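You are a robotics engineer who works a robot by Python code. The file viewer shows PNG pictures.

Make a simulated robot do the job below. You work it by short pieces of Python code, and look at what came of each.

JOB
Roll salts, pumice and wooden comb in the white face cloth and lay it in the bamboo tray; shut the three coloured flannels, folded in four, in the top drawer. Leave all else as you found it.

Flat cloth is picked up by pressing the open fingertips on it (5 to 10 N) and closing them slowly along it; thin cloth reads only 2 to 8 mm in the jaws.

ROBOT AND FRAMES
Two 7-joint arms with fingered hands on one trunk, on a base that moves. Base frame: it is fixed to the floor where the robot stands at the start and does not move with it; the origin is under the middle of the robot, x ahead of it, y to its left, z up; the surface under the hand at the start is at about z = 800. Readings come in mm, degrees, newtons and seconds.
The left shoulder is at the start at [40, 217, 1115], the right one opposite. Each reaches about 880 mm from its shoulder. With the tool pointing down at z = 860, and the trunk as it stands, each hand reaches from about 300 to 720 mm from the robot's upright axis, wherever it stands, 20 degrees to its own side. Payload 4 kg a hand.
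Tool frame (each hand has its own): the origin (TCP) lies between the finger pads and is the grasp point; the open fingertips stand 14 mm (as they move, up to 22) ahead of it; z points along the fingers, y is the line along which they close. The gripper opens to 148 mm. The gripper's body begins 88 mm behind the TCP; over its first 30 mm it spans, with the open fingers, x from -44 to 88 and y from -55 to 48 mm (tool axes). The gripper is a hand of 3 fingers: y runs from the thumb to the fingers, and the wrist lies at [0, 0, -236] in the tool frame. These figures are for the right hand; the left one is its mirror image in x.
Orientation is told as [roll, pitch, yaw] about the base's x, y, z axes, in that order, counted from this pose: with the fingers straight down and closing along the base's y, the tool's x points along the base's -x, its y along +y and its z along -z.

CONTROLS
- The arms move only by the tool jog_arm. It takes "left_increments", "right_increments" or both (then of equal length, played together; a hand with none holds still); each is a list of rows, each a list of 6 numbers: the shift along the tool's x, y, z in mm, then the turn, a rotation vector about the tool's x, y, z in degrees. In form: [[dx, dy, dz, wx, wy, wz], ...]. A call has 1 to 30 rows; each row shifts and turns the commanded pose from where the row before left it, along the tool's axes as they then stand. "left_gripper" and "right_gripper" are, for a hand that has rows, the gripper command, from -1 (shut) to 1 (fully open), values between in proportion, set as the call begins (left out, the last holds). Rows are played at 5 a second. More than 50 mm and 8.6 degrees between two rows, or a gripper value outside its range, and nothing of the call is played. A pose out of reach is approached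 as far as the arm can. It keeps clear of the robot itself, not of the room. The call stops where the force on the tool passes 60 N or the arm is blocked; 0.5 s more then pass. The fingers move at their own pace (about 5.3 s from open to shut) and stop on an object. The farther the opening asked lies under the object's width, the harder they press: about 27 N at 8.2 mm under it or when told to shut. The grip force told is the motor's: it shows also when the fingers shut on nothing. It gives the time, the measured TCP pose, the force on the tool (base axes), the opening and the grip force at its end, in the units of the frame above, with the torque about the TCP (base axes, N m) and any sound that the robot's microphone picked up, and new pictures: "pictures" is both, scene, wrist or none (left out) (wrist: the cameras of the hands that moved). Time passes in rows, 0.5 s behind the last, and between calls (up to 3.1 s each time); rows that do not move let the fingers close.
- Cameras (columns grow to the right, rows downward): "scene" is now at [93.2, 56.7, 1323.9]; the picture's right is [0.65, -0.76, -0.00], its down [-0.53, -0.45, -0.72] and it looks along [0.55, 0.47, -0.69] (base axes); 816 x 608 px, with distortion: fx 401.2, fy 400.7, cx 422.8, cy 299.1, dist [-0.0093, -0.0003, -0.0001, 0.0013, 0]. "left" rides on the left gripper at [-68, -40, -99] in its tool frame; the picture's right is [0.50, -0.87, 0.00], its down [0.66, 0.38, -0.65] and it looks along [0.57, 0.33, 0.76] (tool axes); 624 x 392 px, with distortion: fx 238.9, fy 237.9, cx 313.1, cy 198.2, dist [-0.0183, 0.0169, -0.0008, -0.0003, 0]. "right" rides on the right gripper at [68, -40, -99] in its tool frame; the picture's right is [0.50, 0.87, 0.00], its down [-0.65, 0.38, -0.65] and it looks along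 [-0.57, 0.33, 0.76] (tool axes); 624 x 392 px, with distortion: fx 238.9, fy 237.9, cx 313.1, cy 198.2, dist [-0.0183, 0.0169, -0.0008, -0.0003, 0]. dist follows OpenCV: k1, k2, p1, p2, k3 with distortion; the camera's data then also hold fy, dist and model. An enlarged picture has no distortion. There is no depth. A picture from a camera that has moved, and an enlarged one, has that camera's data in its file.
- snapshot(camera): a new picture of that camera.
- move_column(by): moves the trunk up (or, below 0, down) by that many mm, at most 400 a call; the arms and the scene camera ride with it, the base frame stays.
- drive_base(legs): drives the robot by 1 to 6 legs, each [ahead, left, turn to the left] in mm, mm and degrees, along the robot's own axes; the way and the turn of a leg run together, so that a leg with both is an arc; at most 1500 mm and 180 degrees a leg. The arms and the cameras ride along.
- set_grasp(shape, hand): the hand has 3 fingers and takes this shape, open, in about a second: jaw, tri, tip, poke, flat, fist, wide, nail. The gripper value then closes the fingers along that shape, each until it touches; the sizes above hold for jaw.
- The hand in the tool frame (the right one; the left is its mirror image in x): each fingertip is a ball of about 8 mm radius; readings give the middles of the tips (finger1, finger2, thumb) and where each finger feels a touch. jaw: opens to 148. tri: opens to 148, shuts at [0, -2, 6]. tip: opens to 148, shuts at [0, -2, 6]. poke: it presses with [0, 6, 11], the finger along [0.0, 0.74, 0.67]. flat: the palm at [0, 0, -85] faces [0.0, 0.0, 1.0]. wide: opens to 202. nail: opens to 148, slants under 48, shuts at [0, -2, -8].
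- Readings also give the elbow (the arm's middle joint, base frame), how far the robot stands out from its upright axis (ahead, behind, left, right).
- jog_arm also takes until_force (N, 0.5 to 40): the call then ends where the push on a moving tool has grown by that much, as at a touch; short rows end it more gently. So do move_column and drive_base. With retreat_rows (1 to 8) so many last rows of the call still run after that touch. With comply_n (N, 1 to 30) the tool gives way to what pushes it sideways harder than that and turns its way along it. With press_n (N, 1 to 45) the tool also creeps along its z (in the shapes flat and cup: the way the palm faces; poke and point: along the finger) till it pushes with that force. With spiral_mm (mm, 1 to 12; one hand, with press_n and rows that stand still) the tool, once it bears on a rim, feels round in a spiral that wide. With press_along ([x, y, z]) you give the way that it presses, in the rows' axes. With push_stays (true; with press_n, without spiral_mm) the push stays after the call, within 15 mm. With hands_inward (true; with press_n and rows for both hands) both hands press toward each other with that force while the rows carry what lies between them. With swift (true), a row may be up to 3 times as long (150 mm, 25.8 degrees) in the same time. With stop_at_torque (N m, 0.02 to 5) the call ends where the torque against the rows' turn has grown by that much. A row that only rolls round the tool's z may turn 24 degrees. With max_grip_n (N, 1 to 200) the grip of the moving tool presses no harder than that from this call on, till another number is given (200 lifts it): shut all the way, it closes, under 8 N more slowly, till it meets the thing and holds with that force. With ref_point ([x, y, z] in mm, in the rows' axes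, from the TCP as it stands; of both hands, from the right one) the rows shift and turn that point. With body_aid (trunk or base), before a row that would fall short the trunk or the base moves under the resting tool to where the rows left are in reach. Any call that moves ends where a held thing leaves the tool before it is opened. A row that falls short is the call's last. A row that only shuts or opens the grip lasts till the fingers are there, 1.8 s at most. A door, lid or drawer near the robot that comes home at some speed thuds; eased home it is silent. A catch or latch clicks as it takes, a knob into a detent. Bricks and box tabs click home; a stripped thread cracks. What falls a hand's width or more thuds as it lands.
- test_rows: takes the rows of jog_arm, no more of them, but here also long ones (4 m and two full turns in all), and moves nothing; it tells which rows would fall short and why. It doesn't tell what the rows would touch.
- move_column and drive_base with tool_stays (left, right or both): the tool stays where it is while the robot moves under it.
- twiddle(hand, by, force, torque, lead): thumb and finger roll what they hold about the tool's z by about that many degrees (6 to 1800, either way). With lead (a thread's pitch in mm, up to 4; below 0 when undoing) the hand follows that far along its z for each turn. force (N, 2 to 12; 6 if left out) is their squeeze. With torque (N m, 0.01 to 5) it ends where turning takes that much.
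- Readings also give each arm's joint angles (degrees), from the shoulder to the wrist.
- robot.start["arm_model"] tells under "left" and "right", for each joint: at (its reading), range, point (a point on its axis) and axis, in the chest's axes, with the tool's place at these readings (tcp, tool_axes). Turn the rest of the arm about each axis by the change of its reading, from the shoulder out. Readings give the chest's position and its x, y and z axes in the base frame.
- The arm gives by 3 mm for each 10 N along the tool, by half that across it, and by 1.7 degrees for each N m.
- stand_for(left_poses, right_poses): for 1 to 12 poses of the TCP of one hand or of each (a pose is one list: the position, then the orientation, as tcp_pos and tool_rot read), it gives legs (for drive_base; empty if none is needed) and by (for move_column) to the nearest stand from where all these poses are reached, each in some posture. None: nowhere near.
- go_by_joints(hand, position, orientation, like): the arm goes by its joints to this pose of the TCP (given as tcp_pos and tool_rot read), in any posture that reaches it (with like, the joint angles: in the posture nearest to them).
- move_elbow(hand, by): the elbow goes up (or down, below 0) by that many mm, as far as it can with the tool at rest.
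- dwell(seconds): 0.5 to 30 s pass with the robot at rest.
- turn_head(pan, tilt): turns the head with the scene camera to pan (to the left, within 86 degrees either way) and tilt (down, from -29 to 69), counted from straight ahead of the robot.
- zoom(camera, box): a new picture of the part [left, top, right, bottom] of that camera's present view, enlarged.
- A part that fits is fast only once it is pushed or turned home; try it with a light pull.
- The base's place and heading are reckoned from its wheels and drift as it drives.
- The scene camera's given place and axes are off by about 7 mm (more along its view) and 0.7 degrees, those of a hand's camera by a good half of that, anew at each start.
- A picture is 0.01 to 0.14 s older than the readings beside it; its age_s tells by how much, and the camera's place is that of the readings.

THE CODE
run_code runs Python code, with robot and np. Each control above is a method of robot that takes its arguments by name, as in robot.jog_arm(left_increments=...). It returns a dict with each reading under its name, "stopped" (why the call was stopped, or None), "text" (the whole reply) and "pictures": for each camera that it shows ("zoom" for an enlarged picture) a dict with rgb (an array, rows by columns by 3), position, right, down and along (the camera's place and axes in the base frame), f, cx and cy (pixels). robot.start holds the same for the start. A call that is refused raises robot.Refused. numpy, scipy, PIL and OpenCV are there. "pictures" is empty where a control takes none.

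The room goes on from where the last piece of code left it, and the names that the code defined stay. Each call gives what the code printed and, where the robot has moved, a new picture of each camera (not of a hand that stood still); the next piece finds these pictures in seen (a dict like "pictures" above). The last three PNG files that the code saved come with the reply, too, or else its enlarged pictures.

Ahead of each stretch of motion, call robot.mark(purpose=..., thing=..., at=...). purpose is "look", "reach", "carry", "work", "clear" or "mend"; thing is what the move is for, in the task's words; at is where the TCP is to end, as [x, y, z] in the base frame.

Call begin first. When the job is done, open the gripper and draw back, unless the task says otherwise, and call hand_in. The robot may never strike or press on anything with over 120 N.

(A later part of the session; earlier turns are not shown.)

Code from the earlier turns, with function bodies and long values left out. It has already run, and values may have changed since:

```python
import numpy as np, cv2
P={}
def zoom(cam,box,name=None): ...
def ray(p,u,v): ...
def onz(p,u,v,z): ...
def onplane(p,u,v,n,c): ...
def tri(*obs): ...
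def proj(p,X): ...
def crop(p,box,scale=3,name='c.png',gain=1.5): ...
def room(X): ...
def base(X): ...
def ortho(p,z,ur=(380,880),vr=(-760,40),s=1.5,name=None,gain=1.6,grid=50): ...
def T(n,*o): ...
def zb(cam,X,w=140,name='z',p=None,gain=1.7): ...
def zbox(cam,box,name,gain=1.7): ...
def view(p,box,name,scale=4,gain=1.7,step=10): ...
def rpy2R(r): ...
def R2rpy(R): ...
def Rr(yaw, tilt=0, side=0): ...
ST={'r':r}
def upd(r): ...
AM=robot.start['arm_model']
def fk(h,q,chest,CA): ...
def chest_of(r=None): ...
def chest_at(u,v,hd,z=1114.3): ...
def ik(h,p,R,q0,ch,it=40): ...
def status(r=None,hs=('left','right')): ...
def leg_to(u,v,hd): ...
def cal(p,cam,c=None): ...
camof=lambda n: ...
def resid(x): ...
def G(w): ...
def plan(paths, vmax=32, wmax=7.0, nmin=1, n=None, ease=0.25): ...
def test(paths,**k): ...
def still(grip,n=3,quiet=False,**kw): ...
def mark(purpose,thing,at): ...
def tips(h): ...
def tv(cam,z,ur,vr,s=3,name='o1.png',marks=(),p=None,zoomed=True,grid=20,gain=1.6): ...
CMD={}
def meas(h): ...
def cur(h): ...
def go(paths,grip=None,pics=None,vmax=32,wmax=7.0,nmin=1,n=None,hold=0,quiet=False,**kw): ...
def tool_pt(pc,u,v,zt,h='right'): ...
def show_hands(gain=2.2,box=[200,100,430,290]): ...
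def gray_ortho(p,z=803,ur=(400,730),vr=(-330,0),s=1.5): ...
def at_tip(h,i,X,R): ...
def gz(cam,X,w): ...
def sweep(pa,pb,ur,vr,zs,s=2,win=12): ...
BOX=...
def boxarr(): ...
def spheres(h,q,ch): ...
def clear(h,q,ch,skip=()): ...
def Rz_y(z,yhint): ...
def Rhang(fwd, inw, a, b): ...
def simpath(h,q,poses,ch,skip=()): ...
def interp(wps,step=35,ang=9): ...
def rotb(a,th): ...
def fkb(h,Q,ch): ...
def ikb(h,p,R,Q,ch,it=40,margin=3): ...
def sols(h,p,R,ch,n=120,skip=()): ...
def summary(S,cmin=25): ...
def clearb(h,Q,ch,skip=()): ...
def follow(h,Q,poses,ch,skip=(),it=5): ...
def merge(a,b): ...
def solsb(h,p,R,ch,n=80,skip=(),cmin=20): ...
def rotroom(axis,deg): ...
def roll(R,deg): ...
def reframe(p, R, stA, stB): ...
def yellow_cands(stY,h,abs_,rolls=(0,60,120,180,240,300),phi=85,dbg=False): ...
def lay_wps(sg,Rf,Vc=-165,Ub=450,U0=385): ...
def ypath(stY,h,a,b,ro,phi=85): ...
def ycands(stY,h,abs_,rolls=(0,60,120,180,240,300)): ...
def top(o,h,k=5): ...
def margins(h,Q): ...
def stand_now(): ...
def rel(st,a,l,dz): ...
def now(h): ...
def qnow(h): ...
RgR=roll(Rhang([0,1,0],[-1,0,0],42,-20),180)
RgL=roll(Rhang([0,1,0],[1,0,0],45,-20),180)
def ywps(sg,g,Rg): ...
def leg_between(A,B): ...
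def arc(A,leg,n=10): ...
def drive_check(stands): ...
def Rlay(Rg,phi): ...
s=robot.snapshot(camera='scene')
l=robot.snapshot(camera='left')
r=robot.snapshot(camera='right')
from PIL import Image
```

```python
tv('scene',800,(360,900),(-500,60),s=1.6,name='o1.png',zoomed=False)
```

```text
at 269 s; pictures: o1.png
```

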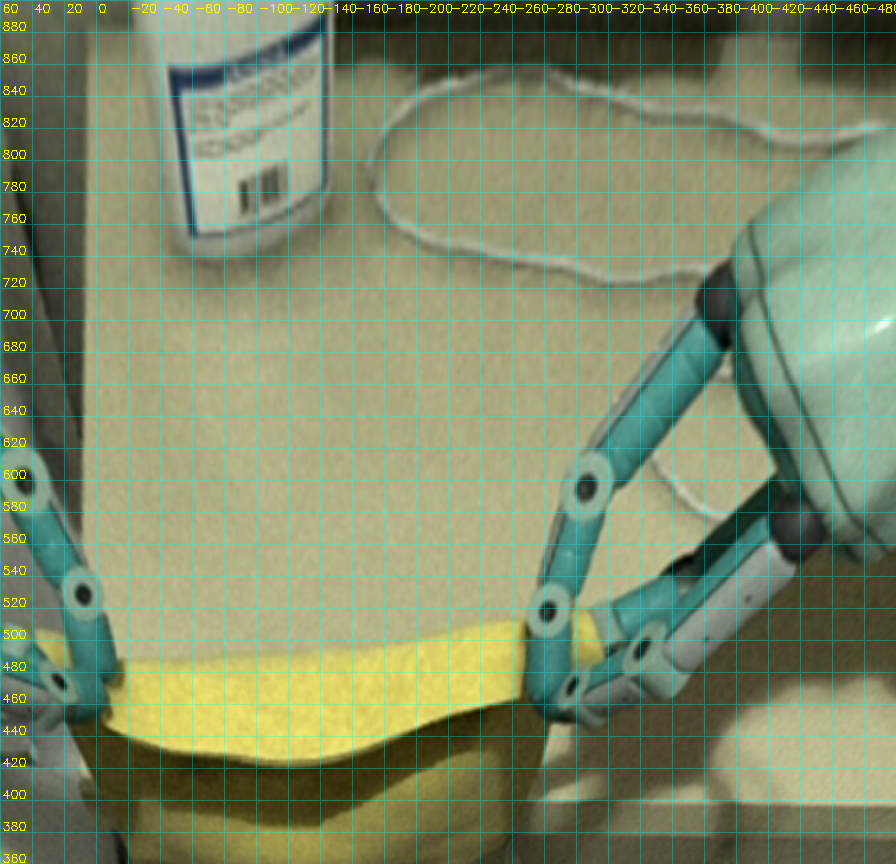

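```python
_db=robot.drive_base
def drive(legs,**kw):
    r=upd(robot.drive_base(legs=legs,**kw));CMD.clear();return r
def chk(paths,ch=None,Q=None,start=None,skip=()):
    out={}
    for h in paths:
        Qh=(Q[h] if Q else qnow(h)); Qh=np.atleast_2d(Qh)
        w=[start[h] if start else now(h)]
        for p,R in paths[h]:
            w2=[w[-1],(np.array(p,float),R)]
            Qh,d=follow(h,Qh,interp(w2),ch or chest_of(),skip)
            w.append(w2[1])
            el=room(fkb(h,Qh,ch or chest_of())[2][0,3])
            print(h,np.round(p),{k:round(float(v[0])) for k,v in d.items()},Qh[0].round(),'elb',el.round())
        out[h]=Qh
    return out
print(room(Rlay(RgL,80).T),room(Rlay(RgR,80).T))
Vc=-84
def both(u,z,phi,vc=None,hw=98):
    vc=Vc if vc is None else vc
    return ([u,vc+hw,z],Rlay(RgL,phi)),([u,vc-hw,z],Rlay(RgR,phi))
wp=[both(380,970,75),both(430,945,70),both(490,905,70),both(440,862,85),both(390,830,90)]
Qe=chk({'left':[w[0] for w in wp],'right':[w[1] for w in wp]})
# hanging sheet
ps=cal(robot.snapshot(camera='scene')['pictures']['scene'],'scene')
pl=cal(robot.snapshot(camera='left')['pictures']['left'],'left');pr=cal(robot.snapshot(camera='right')['pictures']['right'],'right')
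Image.fromarray(np.clip(np.hstack([pl['rgb'],pr['rgb']])*2.0,0,255).astype('uint8')).save('o2.png')
```

```text
[[ 0.9 -0.3  0.2]
 [-0.4 -0.7  0.7]
 [-0.1 -0.7 -0.7]] [[-0.9 -0.3 -0.2]
 [-0.4  0.7  0.6]
 [-0.1  0.6 -0.8]]
left [380  14 970] {'err': 0, 'cl': 47, 'lim': 15, 'jump': 5, 'tot': 15} [  51.   39.  -22.  115.  148. -128.   -7.] elb [237. 300. 953.]
left [430  14 945] {'err': 0, 'cl': 64, 'lim': 20, 'jump': 4, 'tot': 8} [  49.   33.  -20.  107.  141. -133.  -15.] elb [247. 270. 931.]
left [490  14 905] {'err': 0, 'cl': 97, 'lim': 25, 'jump': 6, 'tot': 16} [  49.   25.  -17.   91.  134. -138.  -25.] elb [267. 228. 918.]
left [440  14 862] {'err': 0, 'cl': 95, 'lim': 22, 'jump': 4, 'tot': 8} [  45.   30.  -24.   91.  142. -136.  -18.] elb [245. 249. 908.]
left [390  14 830] {'err': 0, 'cl': 66, 'lim': 21, 'jump': 4, 'tot': 8} [  38.   32.  -24.   98.  143. -134.  -16.] elb [209. 263. 883.]
right [ 380 -182  970] {'err': 0, 'cl': 61, 'lim': 22, 'jump': 7, 'tot': 13} [ 85.  45. -76. 122. -98.  74. 121.] elb [ 302. -591. 1099.]
right [ 430 -182  945] {'err': 0, 'cl': 84, 'lim': 26, 'jump': 4, 'tot': 8} [  83.   44.  -78.  114. -101.   72.  113.] elb [ 308. -583. 1087.]
right [ 490 -182  905] {'err': 0, 'cl': 95, 'lim': 34, 'jump': 5, 'tot': 15} [ 80.  39. -80. 100. -99.  70. 101.] elb [ 322. -559. 1068.]
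right [ 440 -182  862] {'err': 0, 'cl': 83, 'lim': 45, 'jump': 3, 'tot': 7} [ 75.  39. -81.  99. -92.  74. 101.] elb [ 317. -558. 1042.]
right [ 390 -182  830] {'err': 0, 'cl': 55, 'lim': 39, 'jump': 4, 'tot': 7} [ 70.  41. -82. 105. -93.  71. 107.] elb [ 302. -571. 1020.]
at 269 s; pictures: o2.png
```

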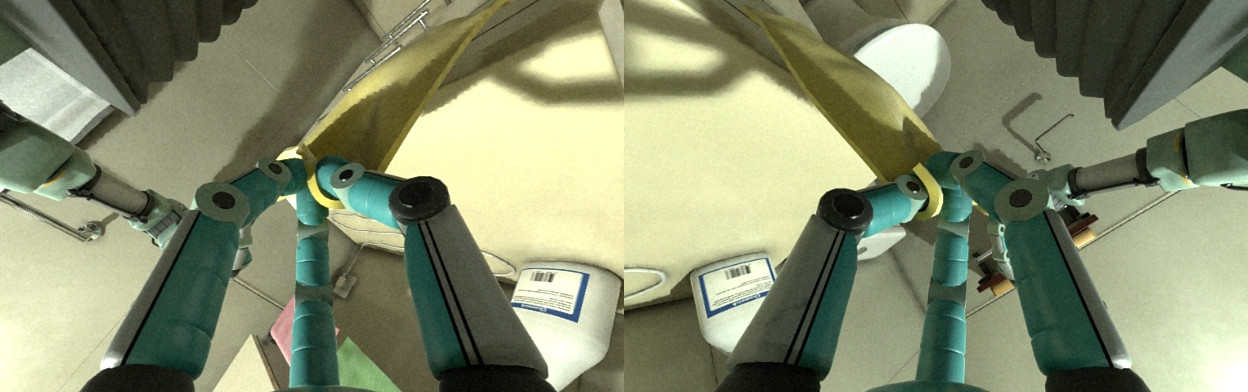

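```python
def onV(p,u,v,V0):
    o,d=ray(p,u,v);o=room(o);d=room(d);return o+d*(V0-o[1])/d[1]
def onU(p,u,v,U0):
    o,d=ray(p,u,v);o=room(o);d=room(d);return o+d*(U0-o[0])/d[0]
print(room(pr['position']),room(pl['position']))
for V0 in(-240,-250,-260):print(onV(pr,123,12,V0))
for V0 in(-15,-25,-35):print(onV(pl,512,0,V0))
for U0 in(340,360,380):print(onU(ps,415,428,U0),onU(ps,345,420,U0),onU(ps,505,418,U0))
q=zbox('right',[80,0,320,150],'zr',2.0);q=zbox('left',[340,0,580,150],'zl',2.0)
```

```text
[ 312.9 -350.  1032. ] [ 300.9   73.6 1030.4]
[ 396.7 -240.   746.6]
[ 389.1 -250.   772.5]
[ 381.4 -260.   798.5]
[368.9 -15.  801.7]
[376.6 -25.  775.8]
[384.3 -35.  750. ]
[ 340.  -125.5  818.3] [340.  -32.9 836.1] [ 340.  -242.1  850.6]
[ 360.  -124.1  779.2] [360.  -24.3 798.4] [ 360.  -249.7  814. ]
[ 380.  -122.6  740. ] [380.  -15.7 760.6] [ 380.  -257.3  777.3]
at 269 s; pictures: zr.png, zl.png
```

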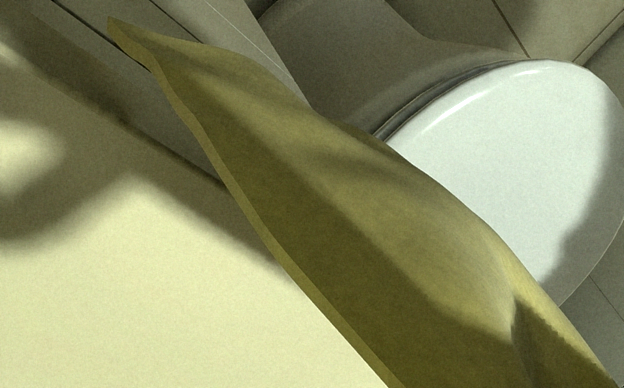

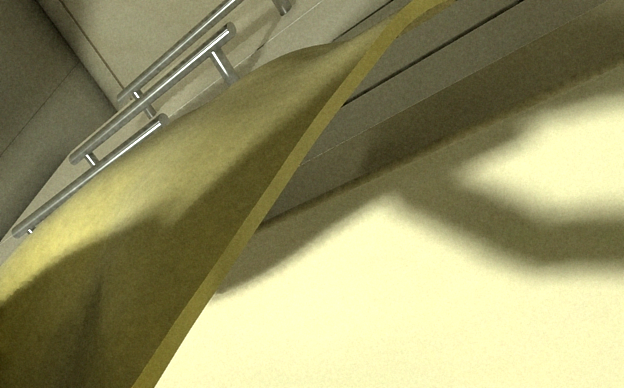

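```python
wp=[both(352,982,78),both(425,950,70),both(490,908,70)]
mark('work','yellow flannel',wp[-1][0][0])
r=go({'left':[w[0] for w in wp],'right':[w[1] for w in wp]},vmax=16,pics='both',hold=1)
tv('scene',803,(330,560),(-260,90),s=2.6,name='o1.png')
```

```text
t 273.4 stopped: None
left tcp [490.2  14.3 907.8] z [0.01, -0.66, -0.75] y [-0.47, -0.66, 0.58] F [-0.8  0.1  0.7] w 0.0 gf 26.6 elb [266.5 232.1 921. ] q [  49.   26.  -18.   93.  134. -137.  -24.]
right tcp [ 490.1 -182.   908. ] z [0.04, 0.63, -0.78] y [-0.47, 0.7, 0.54] F [ 0.3  0.8 -0.1] w 0.0 gf 27.1 elb [ 321.2 -561.  1069. ] q [ 80.  40. -79. 101. -99.  71. 102.]
robot [ -28.7 -149.6] hd 2.0 chest z 1115.8 out [580.0, 280.0, 440.0, 500.0]
at 274 s; pictures: scene, right, left, o1.png
```

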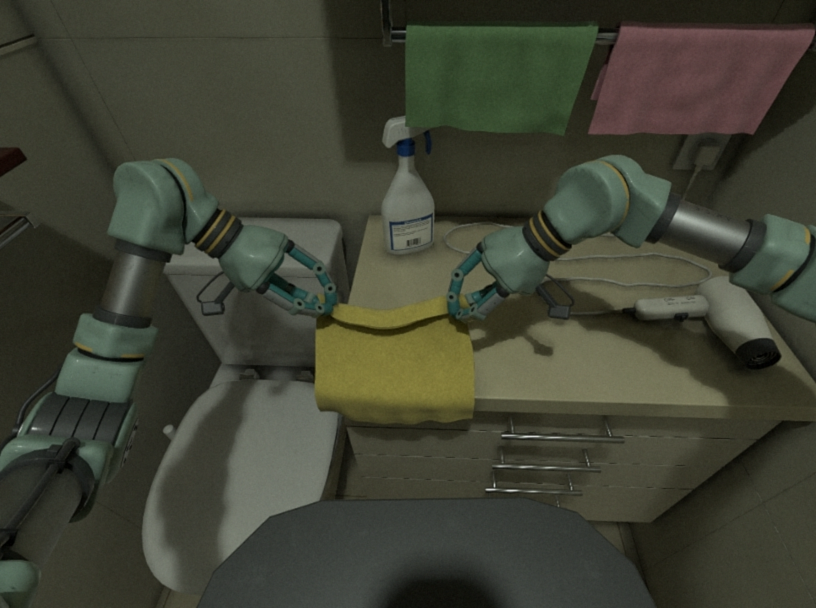

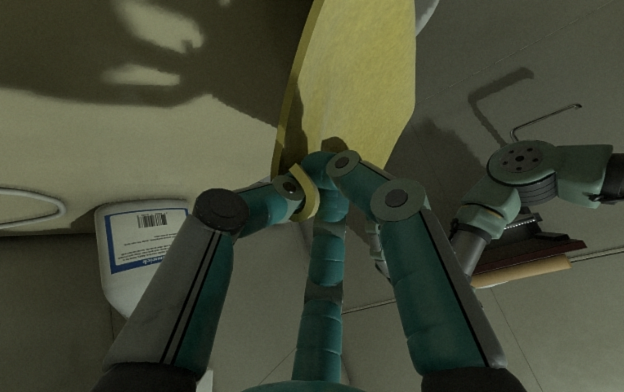

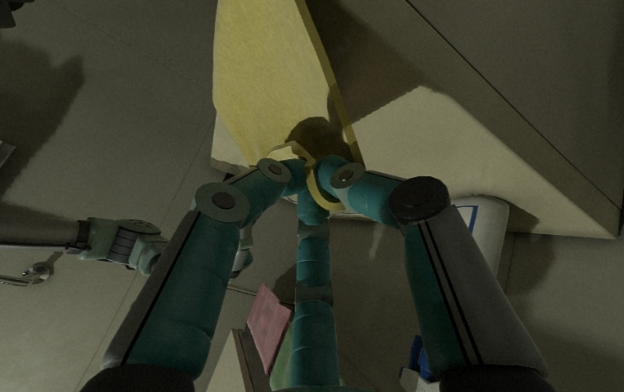

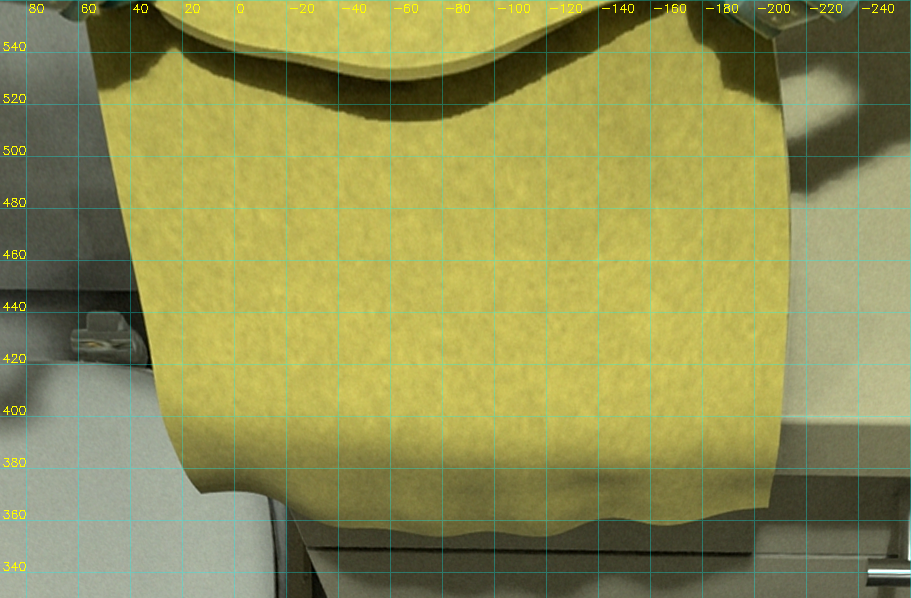

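```python
ps=cal(seen['scene'],'scene');pl=cal(seen['left'],'left');pr=cal(seen['right'],'right')
def sv(p,V0,ur,zr,s=3,gain=2.0):
    # side view on the plane V=V0 (U to the right, z up)
    us=np.arange(ur[0],ur[1],1/s);zs=np.arange(zr[1],zr[0],-1/s)
    UU,ZZ=np.meshgrid(us,zs);X=base(np.stack([UU,np.full_like(UU,V0),ZZ],-1).reshape(-1,3))
    uv=proj(p,X).reshape(len(zs),len(us),2).astype(np.float32)
    im=cv2.remap(p['rgb'],uv[...,0],uv[...,1],cv2.INTER_CUBIC)
    im=np.clip(im*float(gain),0,255).astype(np.uint8).copy()
    ov=im.copy()
    for u in range(int(np.ceil(ur[0]/20))*20,ur[1],20):
        cv2.line(ov,(int((u-ur[0])*s),0),(int((u-ur[0])*s),im.shape[0]),(0,255,255),1)
    for z in range(int(np.ceil(zr[0]/20))*20,zr[1],20):
        cv2.line(ov,(0,int((zr[1]-z)*s)),(im.shape[1],int((zr[1]-z)*s)),(0,255,255),1)
    im=cv2.addWeighted(im,.7,ov,.3,0)
    for u in range(int(np.ceil(ur[0]/20))*20,ur[1],20):cv2.putText(im,str(u),(int((u-ur[0])*s)+1,12),0,.4,(255,0,0),1)
    for z in range(int(np.ceil(zr[0]/20))*20,zr[1],20):cv2.putText(im,str(z),(1,int((zr[1]-z)*s)-2),0,.4,(255,0,0),1)
    return im
Image.fromarray(np.hstack([sv(pl,32,(350,540),(730,930)),sv(pr,-205,(350,540),(730,930))])).save('o2.png')
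for z in (750,760,770,780):print(room(onz(ps,400,419,z)))
```

```text
[390.2 -98.7 750. ]
[384.8 -99.5 760. ]
[ 379.5 -100.3  770. ]
[ 374.1 -101.1  780. ]
at 274 s; pictures: o2.png
```

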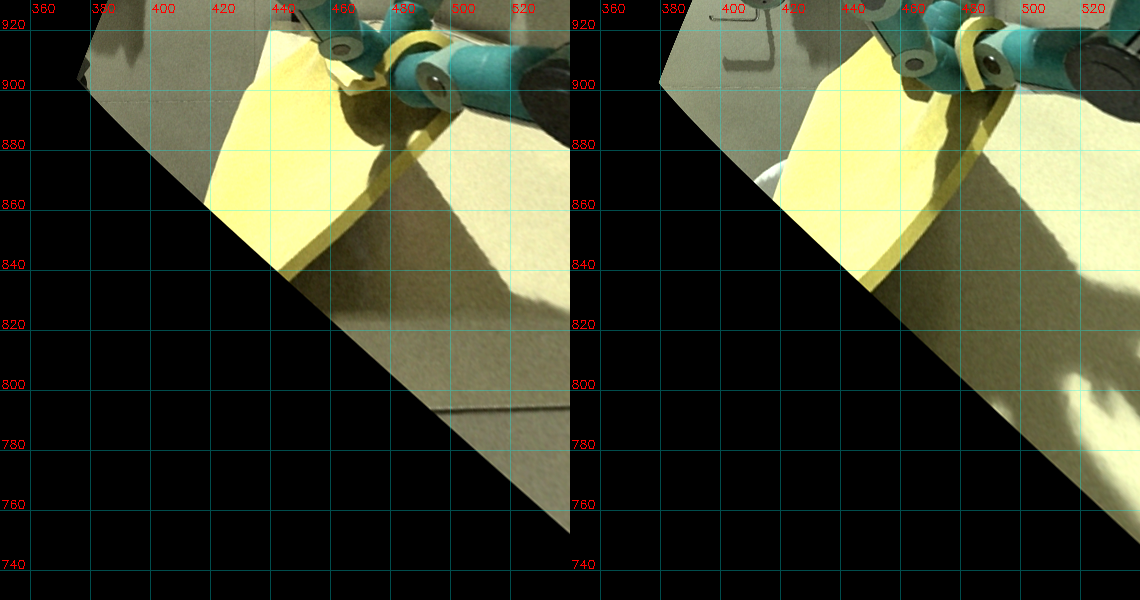

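```python
wp=[both(536,897,70)]
mark('work','yellow flannel',wp[-1][0][0])
r=go({'left':[w[0] for w in wp],'right':[w[1] for w in wp]},vmax=14,pics='both',hold=1)
tv('scene',803,(330,560),(-260,90),s=2.6,name='o1.png')
ps=cal(seen['scene'],'scene');pl=cal(r['pictures']['left'],'left');pr=cal(r['pictures']['right'],'right')
Image.fromarray(np.hstack([sv(pl,32,(400,590),(760,930)),sv(pr,-205,(400,590),(760,930))])).save('o2.png')
```

```text
t 276.2 stopped: None
left tcp [536.   14.4 897.4] z [0.02, -0.67, -0.75] y [-0.47, -0.67, 0.58] F [-0.5  0.9  0.7] w 0.0 gf 27.1 elb [289.5 204.7 933. ] q [  53.   21.  -16.   80.  128. -139.  -32.]
right tcp [ 535.3 -182.1  897.4] z [0.03, 0.63, -0.78] y [-0.47, 0.7, 0.55] F [ 0.8 -0.2 -0.5] w 0.0 gf 27.4 elb [ 335.3 -537.7 1065.9] q [ 80.  35. -79.  88. -96.  73.  92.]
robot [ -28.7 -149.6] hd 2.0 chest z 1115.8 out [620.0, 280.0, 410.0, 480.0]
at 277 s; pictures: scene, right, left, o1.png, o2.png
```

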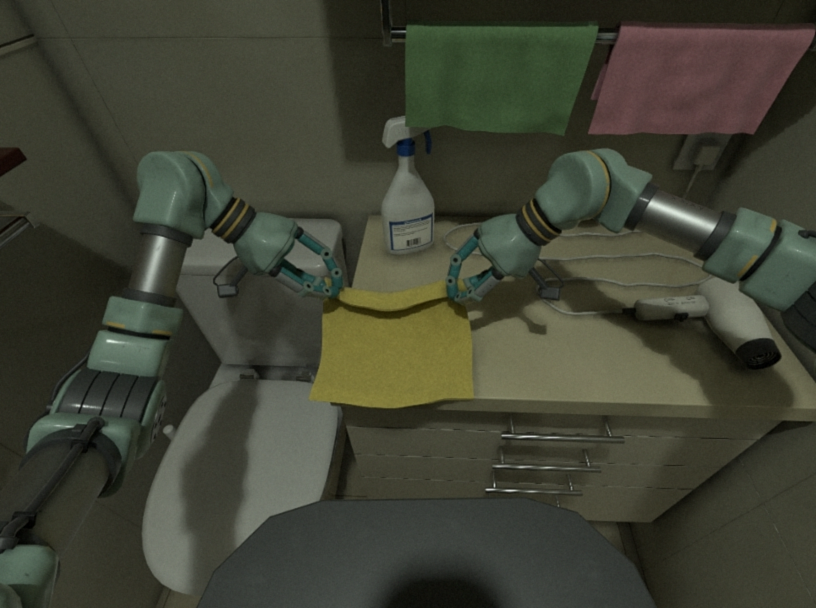

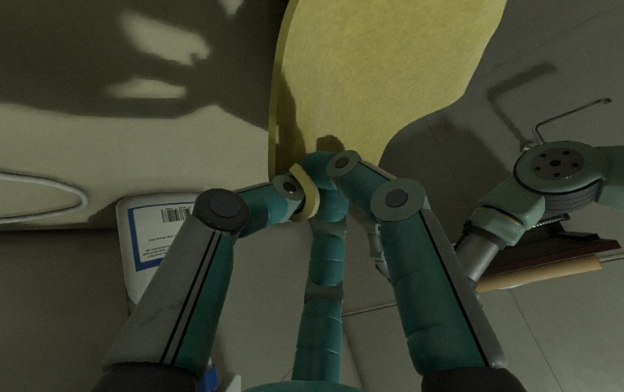

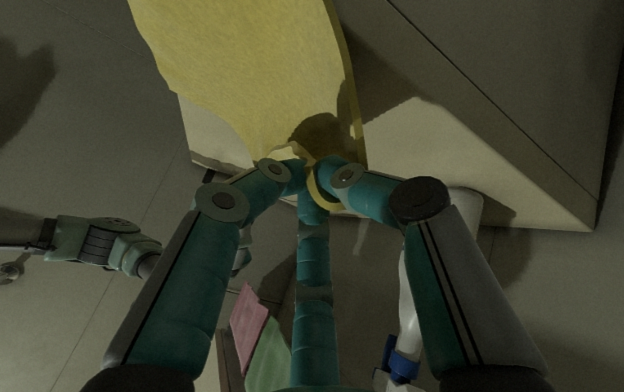

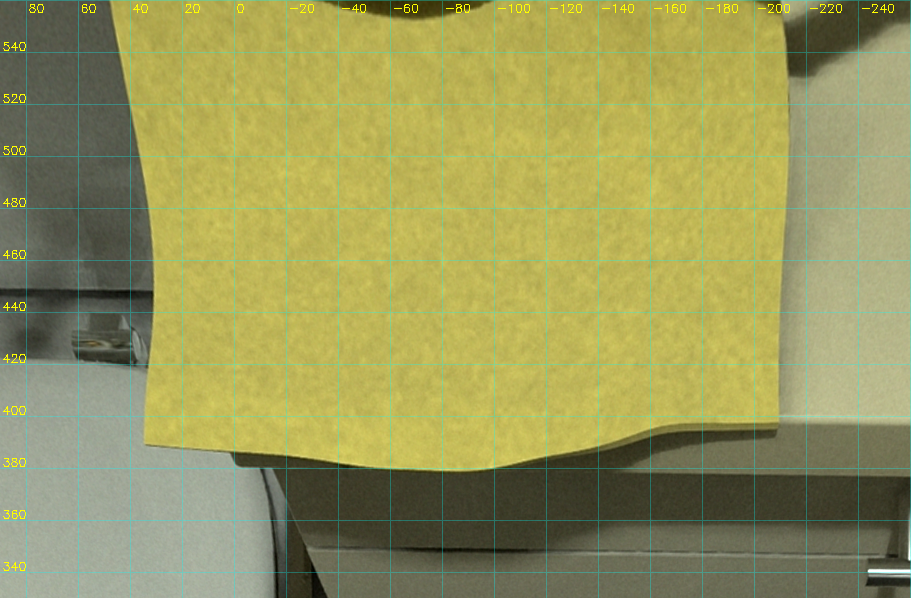

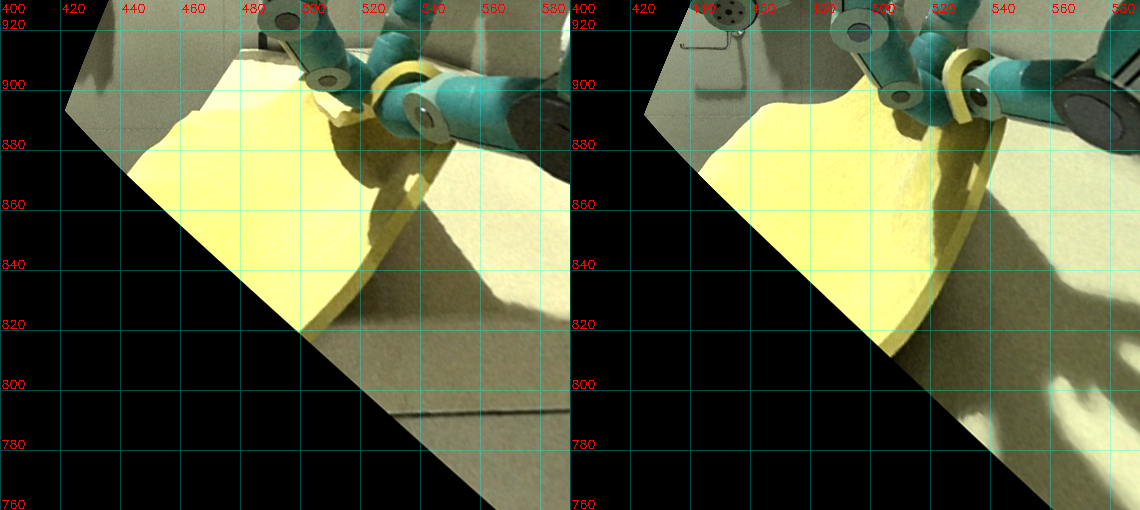

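```python
wp=[both(500,897,74),both(462,885,80)]
mark('work','yellow flannel',wp[-1][0][0])
r=go({'left':[w[0] for w in wp],'right':[w[1] for w in wp]},vmax=14,pics='both',hold=1)
tv('scene',803,(330,560),(-260,90),s=2.6,name='o1.png')
ps=cal(seen['scene'],'scene');pl=cal(r['pictures']['left'],'left');pr=cal(r['pictures']['right'],'right')
Image.fromarray(np.hstack([sv(pl,32,(360,550),(760,930)),sv(pr,-205,(360,550),(760,930))])).save('o2.png')
```

```text
t 280.0 stopped: None
left tcp [462.5  13.7 885.1] z [-0.12, -0.66, -0.74] y [-0.36, -0.66, 0.66] F [0.6 0.2 1.1] w 0.0 gf 26.9 elb [257.5 245.7 920. ] q [  48.   29.  -23.   92.  140. -136.  -19.]
right tcp [ 461.9 -181.4  884.1] z [-0.09, 0.62, -0.78] y [-0.37, 0.7, 0.61] F [ 1.6 -0.3 -1.1] w 0.0 gf 26.7 elb [ 320.4 -559.8 1054. ] q [ 77.  39. -79. 100. -96.  74. 102.]
robot [ -28.7 -149.6] hd 2.0 chest z 1114.5 out [580.0, 280.0, 460.0, 500.0]
at 281 s; pictures: scene, right, left, o1.png, o2.png
```

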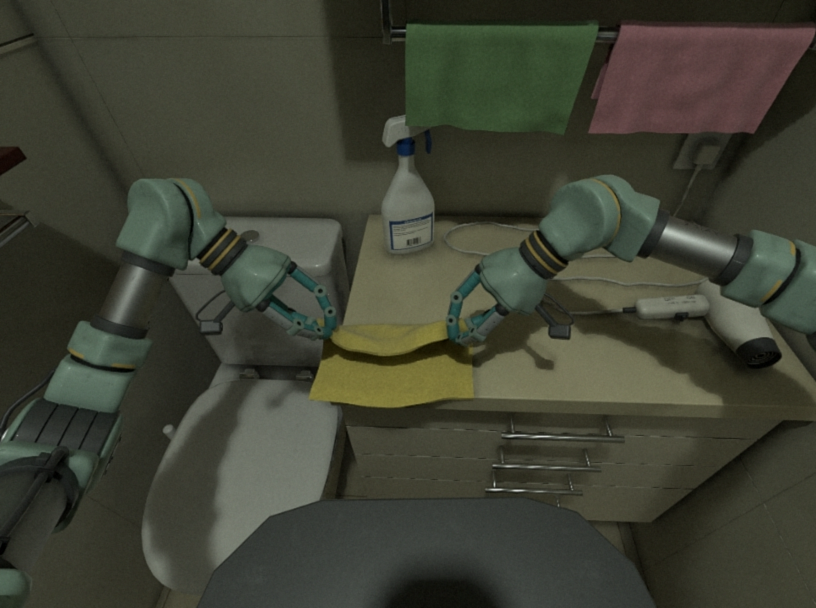

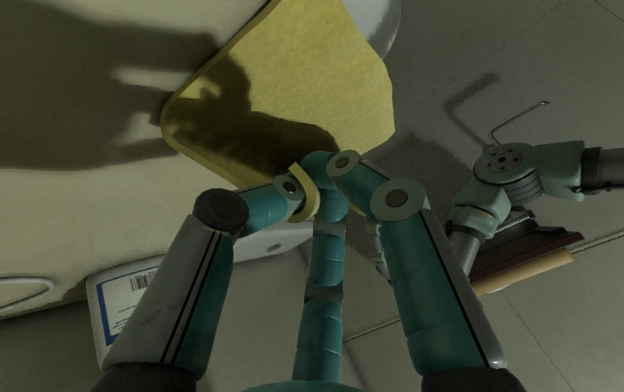

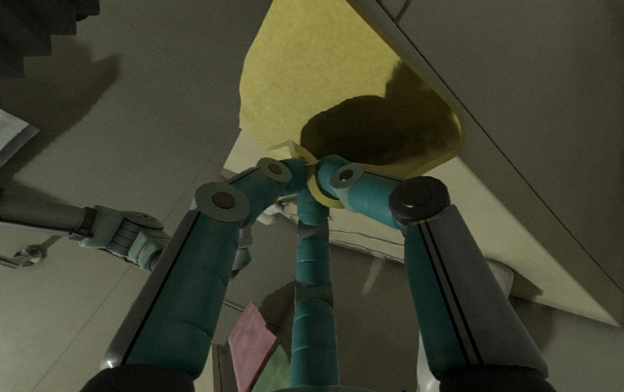

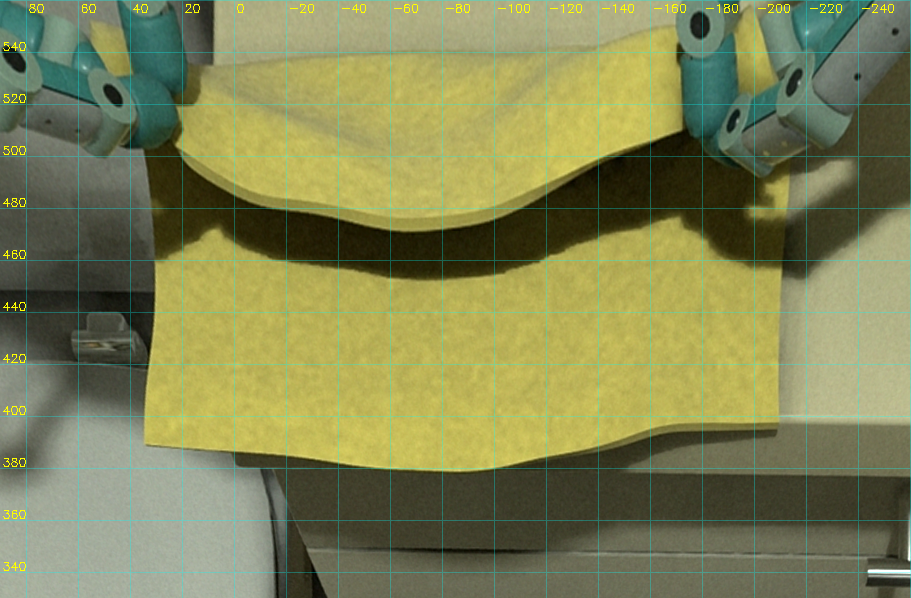

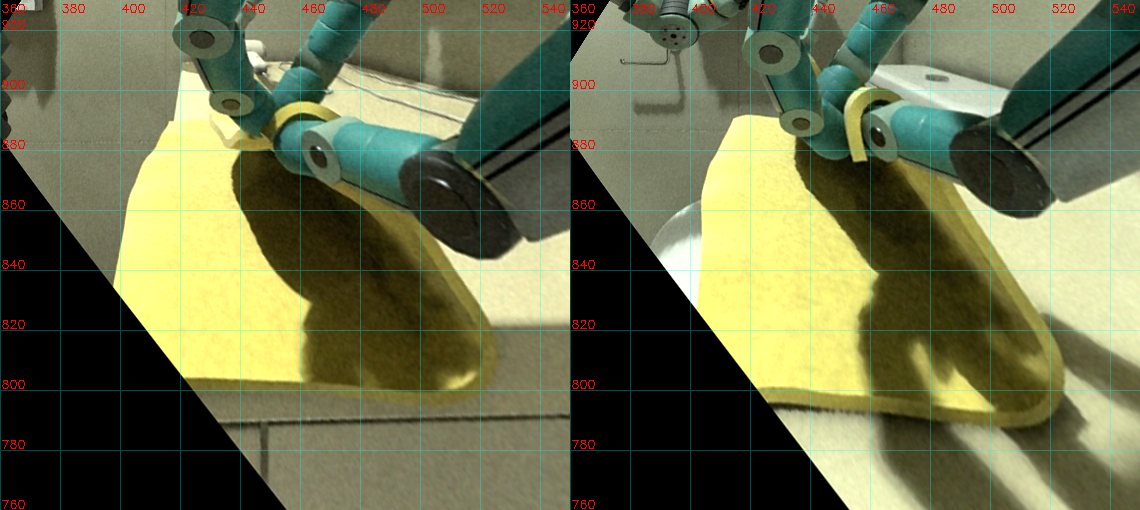

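```python
wL=[([432,14,858],Rlay(RgL,86)),([404,14,834],Rlay(RgL,90))]
wR=[([436,-185,858],Rlay(RgR,86)),([411,-187,834],Rlay(RgR,90))]
mark('work','yellow flannel',wL[-1][0])
r=go({'left':wL,'right':wR},vmax=14,pics='both',hold=1)
tv('scene',810,(350,560),(-260,90),s=2.6,name='o1.png')
ps=cal(seen['scene'],'scene');pl=cal(r['pictures']['left'],'left');pr=cal(r['pictures']['right'],'right')
Image.fromarray(np.hstack([sv(pl,32,(350,540),(760,880)),sv(pr,-207,(350,540),(760,880))])).save('o2.png')
print(tips('left'),tips('right'))
```

```text
t 283.4 stopped: None
left tcp [403.7  13.5 834.2] z [-0.23, -0.66, -0.71] y [-0.24, -0.67, 0.7] F [0.1 0.1 1.4] w 0.0 gf 26.8 elb [217. 261. 889.] q [  39.   32.  -24.   97.  143. -134.  -16.]
right tcp [ 410.5 -186.7  834.2] z [-0.23, 0.63, -0.74] y [-0.25, 0.7, 0.67] F [1.9 0.7 0.1] w 0.0 gf 27.0 elb [ 305.9 -568.5 1025. ] q [ 71.  41. -82. 102. -91.  73. 103.]
robot [ -28.7 -149.6] hd 2.0 chest z 1115.0 out [550.0, 280.0, 480.0, 500.0]
[[394.8   6.7 833.8]
 [407.5   3.2 832.7]
 [404.   14.9 824.3]] [[ 400.2 -189.4  828.2]
 [ 400.1 -184.6  838.4]
 [ 410.3 -186.6  827.5]]
at 283 s; pictures: scene, right, left, o1.png, o2.png
```

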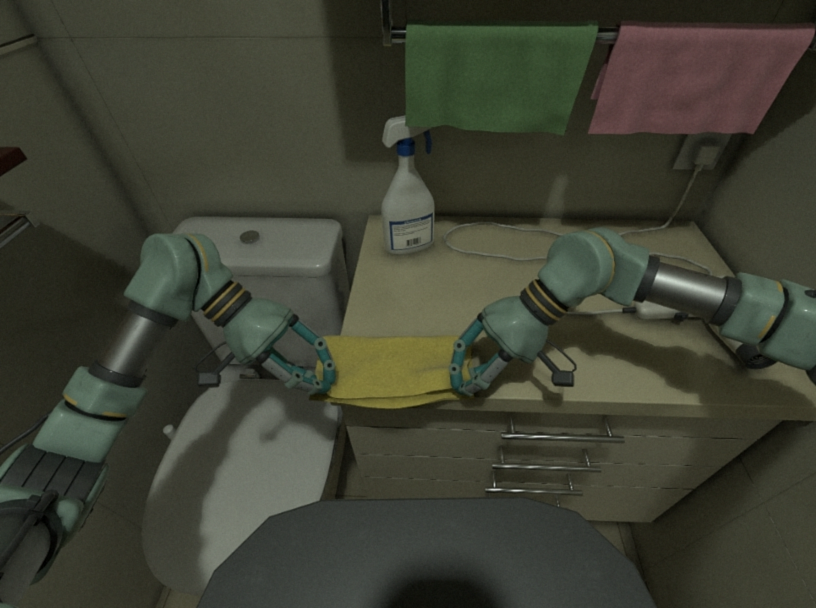

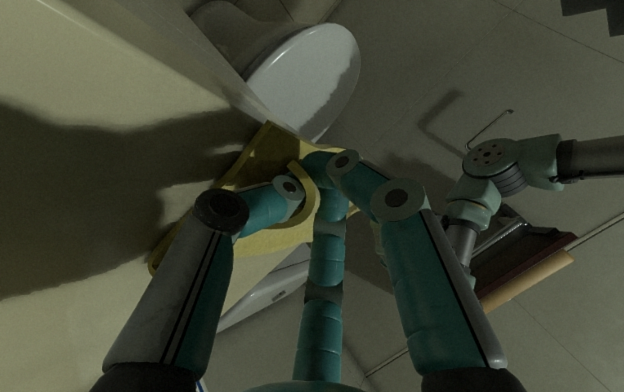

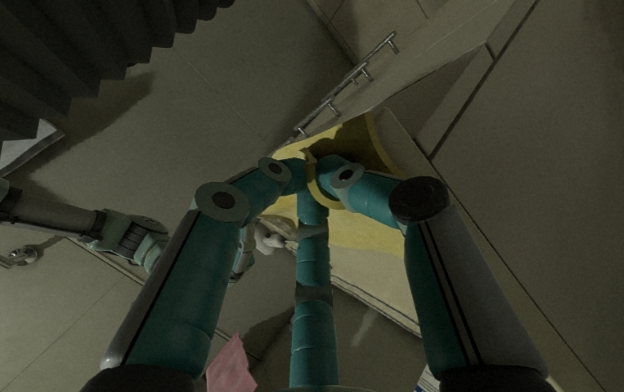

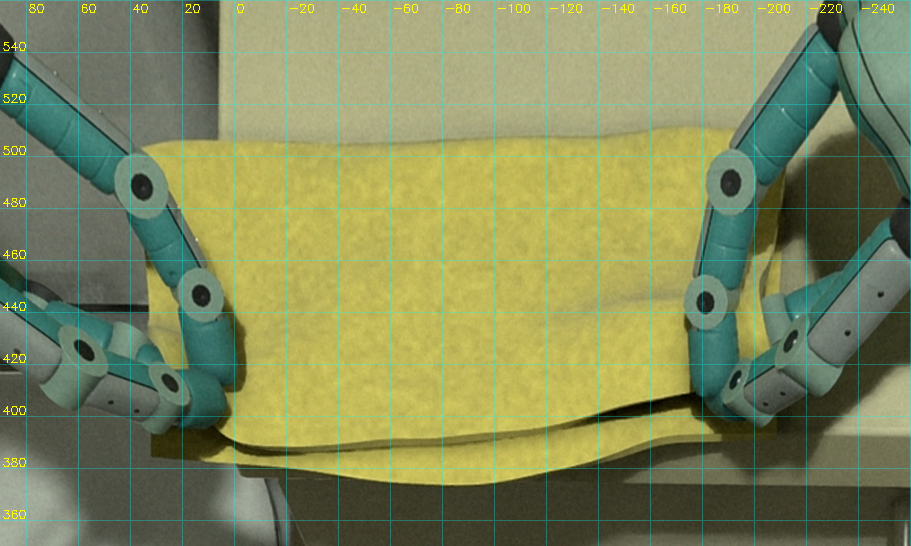

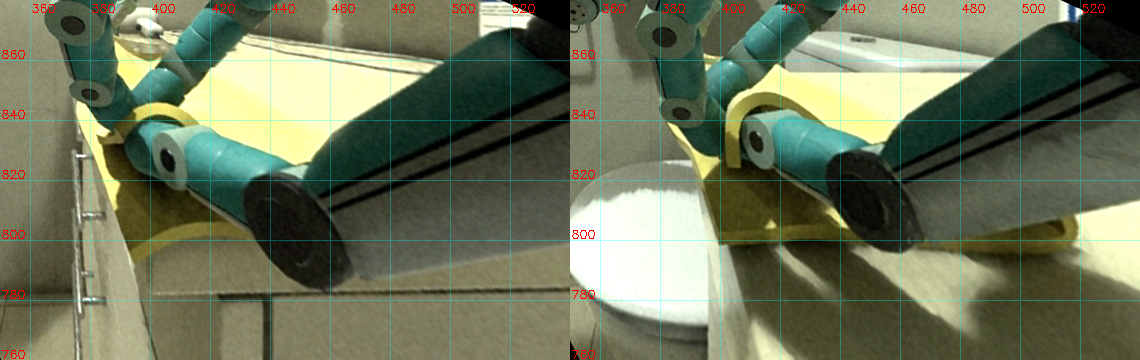

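```python
RL=Rlay(RgL,90);RR_=Rlay(RgR,90)
r=go({'left':[([398,14,834],RL)],'right':[([403,-187,834],RR_)]},n=2,quiet=True)
mark('clear','yellow flannel',[405,70,838])
r=still({'left':22,'right':22},n=4)
r=go({'left':[([400,50,831],RL),([408,85,840],RL)],'right':[([403,-222,835],RR_),([400,-262,865],RR_)]},vmax=14,pics='both')
tv('scene',810,(350,560),(-260,90),s=2.6,name='o1.png')
```

```text
t 285.8 stopped: None
left tcp [398.1  14.7 833.6] z [-0.24, -0.66, -0.71] y [-0.24, -0.67, 0.71] F [0.6 0.2 0.8] w 22.2 gf 0.0 elb [213.6 264.  888. ] q [  39.   33.  -25.   98.  143. -134.  -16.]
right tcp [ 403.4 -187.   834.1] z [-0.23, 0.63, -0.74] y [-0.25, 0.7, 0.67] F [ 2.1 -0.1 -0.6] w 21.8 gf 0.0 elb [ 303.9 -572.1 1024. ] q [ 71.  42. -82. 104. -92.  72. 105.]
robot [ -28.7 -149.6] hd 2.0 chest z 1115.0 out [550.0, 280.0, 480.0, 500.0]
t 287.9 stopped: None
left tcp [408.1  83.9 840.3] z [-0.25, -0.66, -0.71] y [-0.24, -0.66, 0.71] F [-0.5 -0.3  0.7] w 22.2 gf 0.0 elb [205.4 305.2 922. ] q [  42.   41.  -27.   90.  150. -135.  -24.]
right tcp [ 399.5 -261.7  864.8] z [-0.23, 0.63, -0.75] y [-0.25, 0.7, 0.67] F [ 1.6  0.  -0.9] w 21.8 gf 0.1 elb [ 267.8 -621.8 1050. ] q [ 74.  52. -80. 106. -87.  79.  96.]
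robot [ -28.7 -149.6] hd 2.0 chest z 1114.9 out [560.0, 280.0, 520.0, 560.0]
at 288 s; pictures: scene, right, left, o1.png
```

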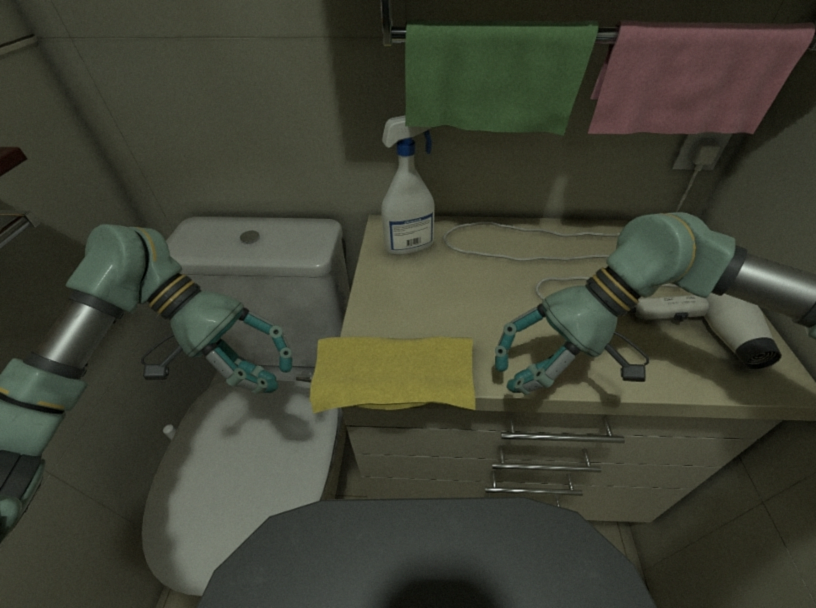

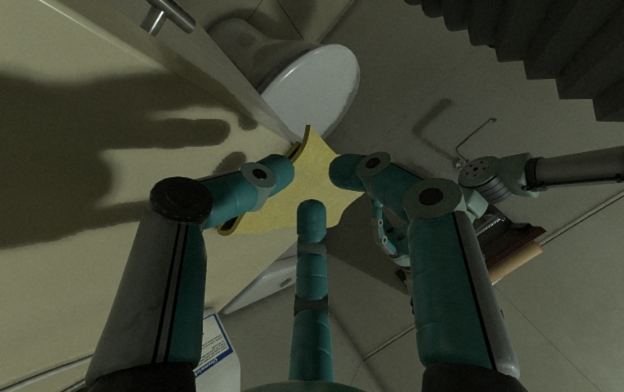

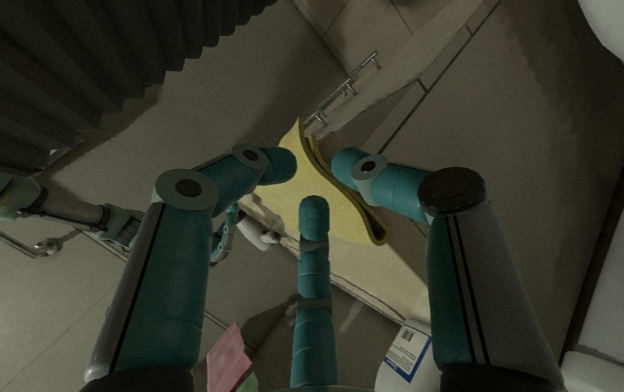

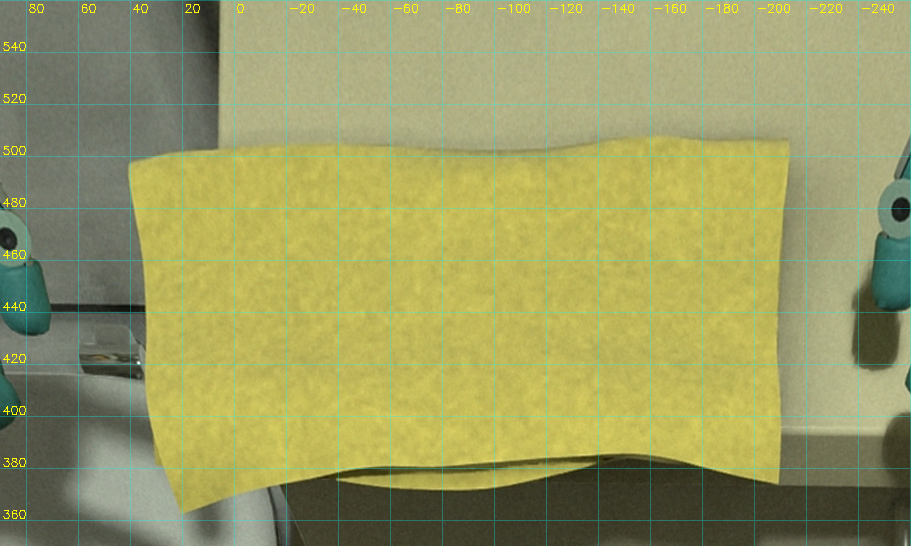

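```python
P['s_a']=ps=cal(seen['scene'],'scene');P['l_a']=pl=cal(seen['left'],'left');P['r_a']=pr=cal(seen['right'],'right')
def su(p,U0,vr,zr,s=3,gain=2.0,grid=20):
    # front view on the plane U=U0 (V to the left, z up)
    vs=np.arange(vr[1],vr[0],-1/s);zs=np.arange(zr[1],zr[0],-1/s)
    VV,ZZ=np.meshgrid(vs,zs);X=base(np.stack([np.full_like(VV,U0),VV,ZZ],-1).reshape(-1,3))
    uv=proj(p,X).reshape(len(zs),len(vs),2).astype(np.float32)
    im=cv2.remap(p['rgb'],uv[...,0],uv[...,1],cv2.INTER_CUBIC)
    im=np.clip(im*float(gain),0,255).astype(np.uint8).copy();ov=im.copy()
    vv=range(int(np.ceil(vr[0]/grid))*grid,vr[1],grid);zz=range(int(np.ceil(zr[0]/grid))*grid,zr[1],grid)
    for v in vv:cv2.line(ov,(int((vr[1]-v)*s),0),(int((vr[1]-v)*s),im.shape[0]),(0,255,255),1)
    for z in zz:cv2.line(ov,(0,int((zr[1]-z)*s)),(im.shape[1],int((zr[1]-z)*s)),(0,255,255),1)
    im=cv2.addWeighted(im,.7,ov,.3,0)
    for v in vv:cv2.putText(im,str(v),(int((vr[1]-v)*s)+1,12),0,.4,(255,0,0),1)
    for z in zz:cv2.putText(im,str(z),(1,int((zr[1]-z)*s)-2),0,.4,(255,0,0),1)
    return im
zs_=cal(zbox('scene',[470,390,670,540],'zs',2.2),'scene')
zl_=cal(zbox('left',[260,30,460,155],'zl',2.6),'left')
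zr_=cal(zbox('right',[90,0,250,100],'zr',2.6),'right')
```

```text
at 288 s; pictures: zs.png, zl.png, zr.png
```

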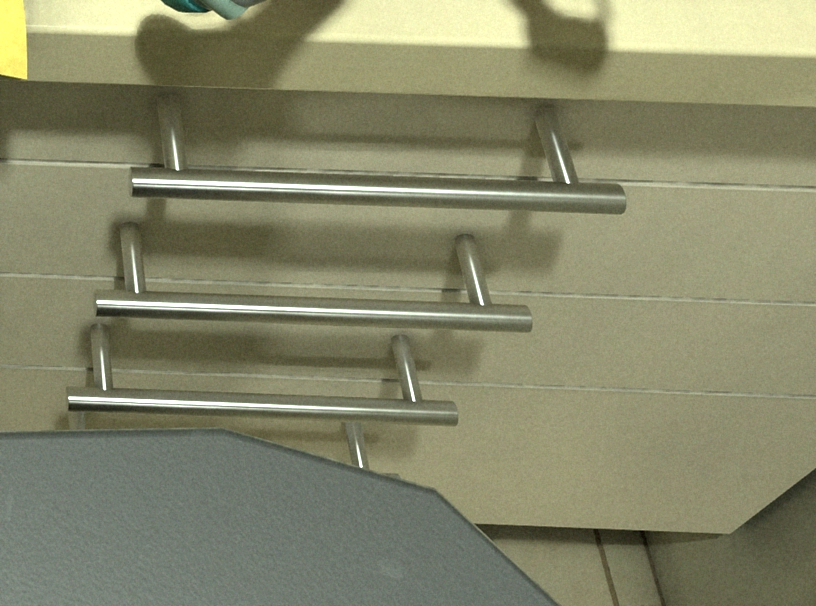

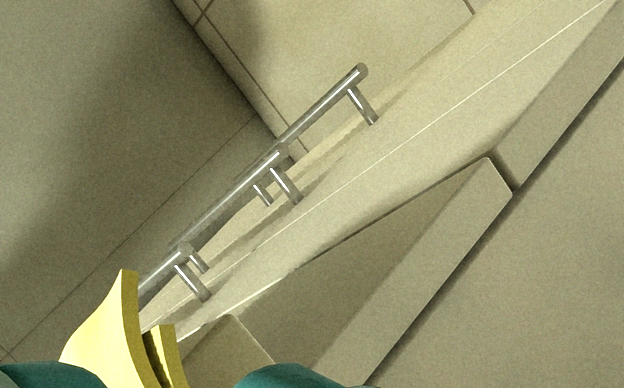

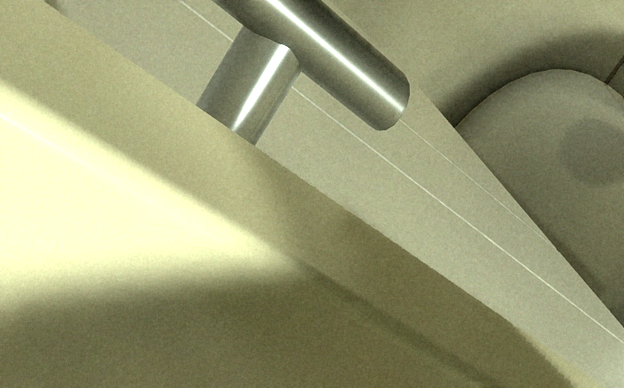

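```python
T('handle left end',(zs_,132,182),(zl_,184,250),(zr_,397,108))
T('post foot',(zs_,170,97),(zl_,204,297))
T('2nd handle',(zs_,96,302),(zl_,281,151))
T('3rd handle',(zs_,68,399),(zl_,361,70))
T('drawer bottom left corner',(zl_,489,157),(ps,346,426))
print(room(onz(zs_,626,199,694)),room(onz(zs_,571,194,694)),room(onz(zs_,176,184,694)))
for px in [(400,170),(400,285),(400,383),(600,528)]:print(onU(zs_,*px,420))
def Rside(t): # left hand, fingers on top, pointing to the right and t degrees down
    a=np.radians(t);return Rz_y([0,-np.cos(a),-np.sin(a)],[0,-np.sin(a),np.cos(a)])
pf=[([442,60,818],Rside(25)),([442,20,814],Rside(25)),([442,2,850],Rside(50)),([442,-35,885],Rside(70)),([442,-90,900],Rside(90)),([442,-150,875],Rside(108)),([442,-190,842],Rside(120))]
Qe=chk({'left':pf})
print(AM['right']['range'])
```

```text
handle left end [ 404.8 -243.8  624.7] [37.9, 29.8, 19.1]
post foot [ 454.3 -296.8  592.5] [31.7, 31.7]
2nd handle [ 412.7 -270.8  469.5] [23.8, 23.8]
3rd handle [ 409.  -268.9  355.4] [19.1, 19.1]
drawer bottom left corner [435.6   8.7 636.6] [1.8, 1.8]
[ 391.  -466.5  694. ] [ 392.6 -444.6  694. ] [ 393.3 -282.6  694. ]
[ 420.  -390.1  657.7]
[ 420.  -420.1  538.6]
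[ 420.  -452.   412.3]
[ 420.  -641.6  173.7]
left [442  60 818] {'err': 0, 'cl': 80, 'lim': 17, 'jump': 5, 'tot': 20} [  28.   31.   -7.   83.  139. -120.  -32.] elb [171. 261. 852.]
left [442  20 814] {'err': 0, 'cl': 58, 'lim': 27, 'jump': 3, 'tot': 5} [  27.   27.   -8.   87.  134. -117.  -30.] elb [173. 238. 838.]
left [442   2 850] {'err': 0, 'cl': 62, 'lim': 34, 'jump': 9, 'tot': 25} [  41.   32.  -25.  102.  125. -121.   -5.] elb [223. 262. 895.]
left [442 -35 885] {'err': 0, 'cl': 93, 'lim': 35, 'jump': 8, 'tot': 24} [  61.   30.  -48.  106.  127. -129.   20.] elb [293. 242. 974.]
left [442 -90 900] {'err': 0, 'cl': 116, 'lim': 27, 'jump': 8, 'tot': 23} [  79.   17.  -71.   99.  133. -137.   38.] elb [ 352.  163. 1058.]
left [ 442 -150  875] {'err': 0, 'cl': 112, 'lim': 22, 'jump': 7, 'tot': 19} [  86.   -1.  -87.   81.  138. -142.   45.] elb [ 366.   46. 1092.]
left [ 442 -190  842] {'err': 0, 'cl': 74, 'lim': 7, 'jump': 11, 'tot': 20} [  85.  -16.  -97.   61.  140. -147.   44.] elb [ 347.  -48. 1081.]
[[-66.0, 170.0], [-23.0, 147.0], [-147.0, 147.0], [2.0, 144.0], [-164.0, 164.0], [-164.0, 164.0], [-172.0, 172.0]]
at 288 s; pictures: none, as the robot has not moved
```

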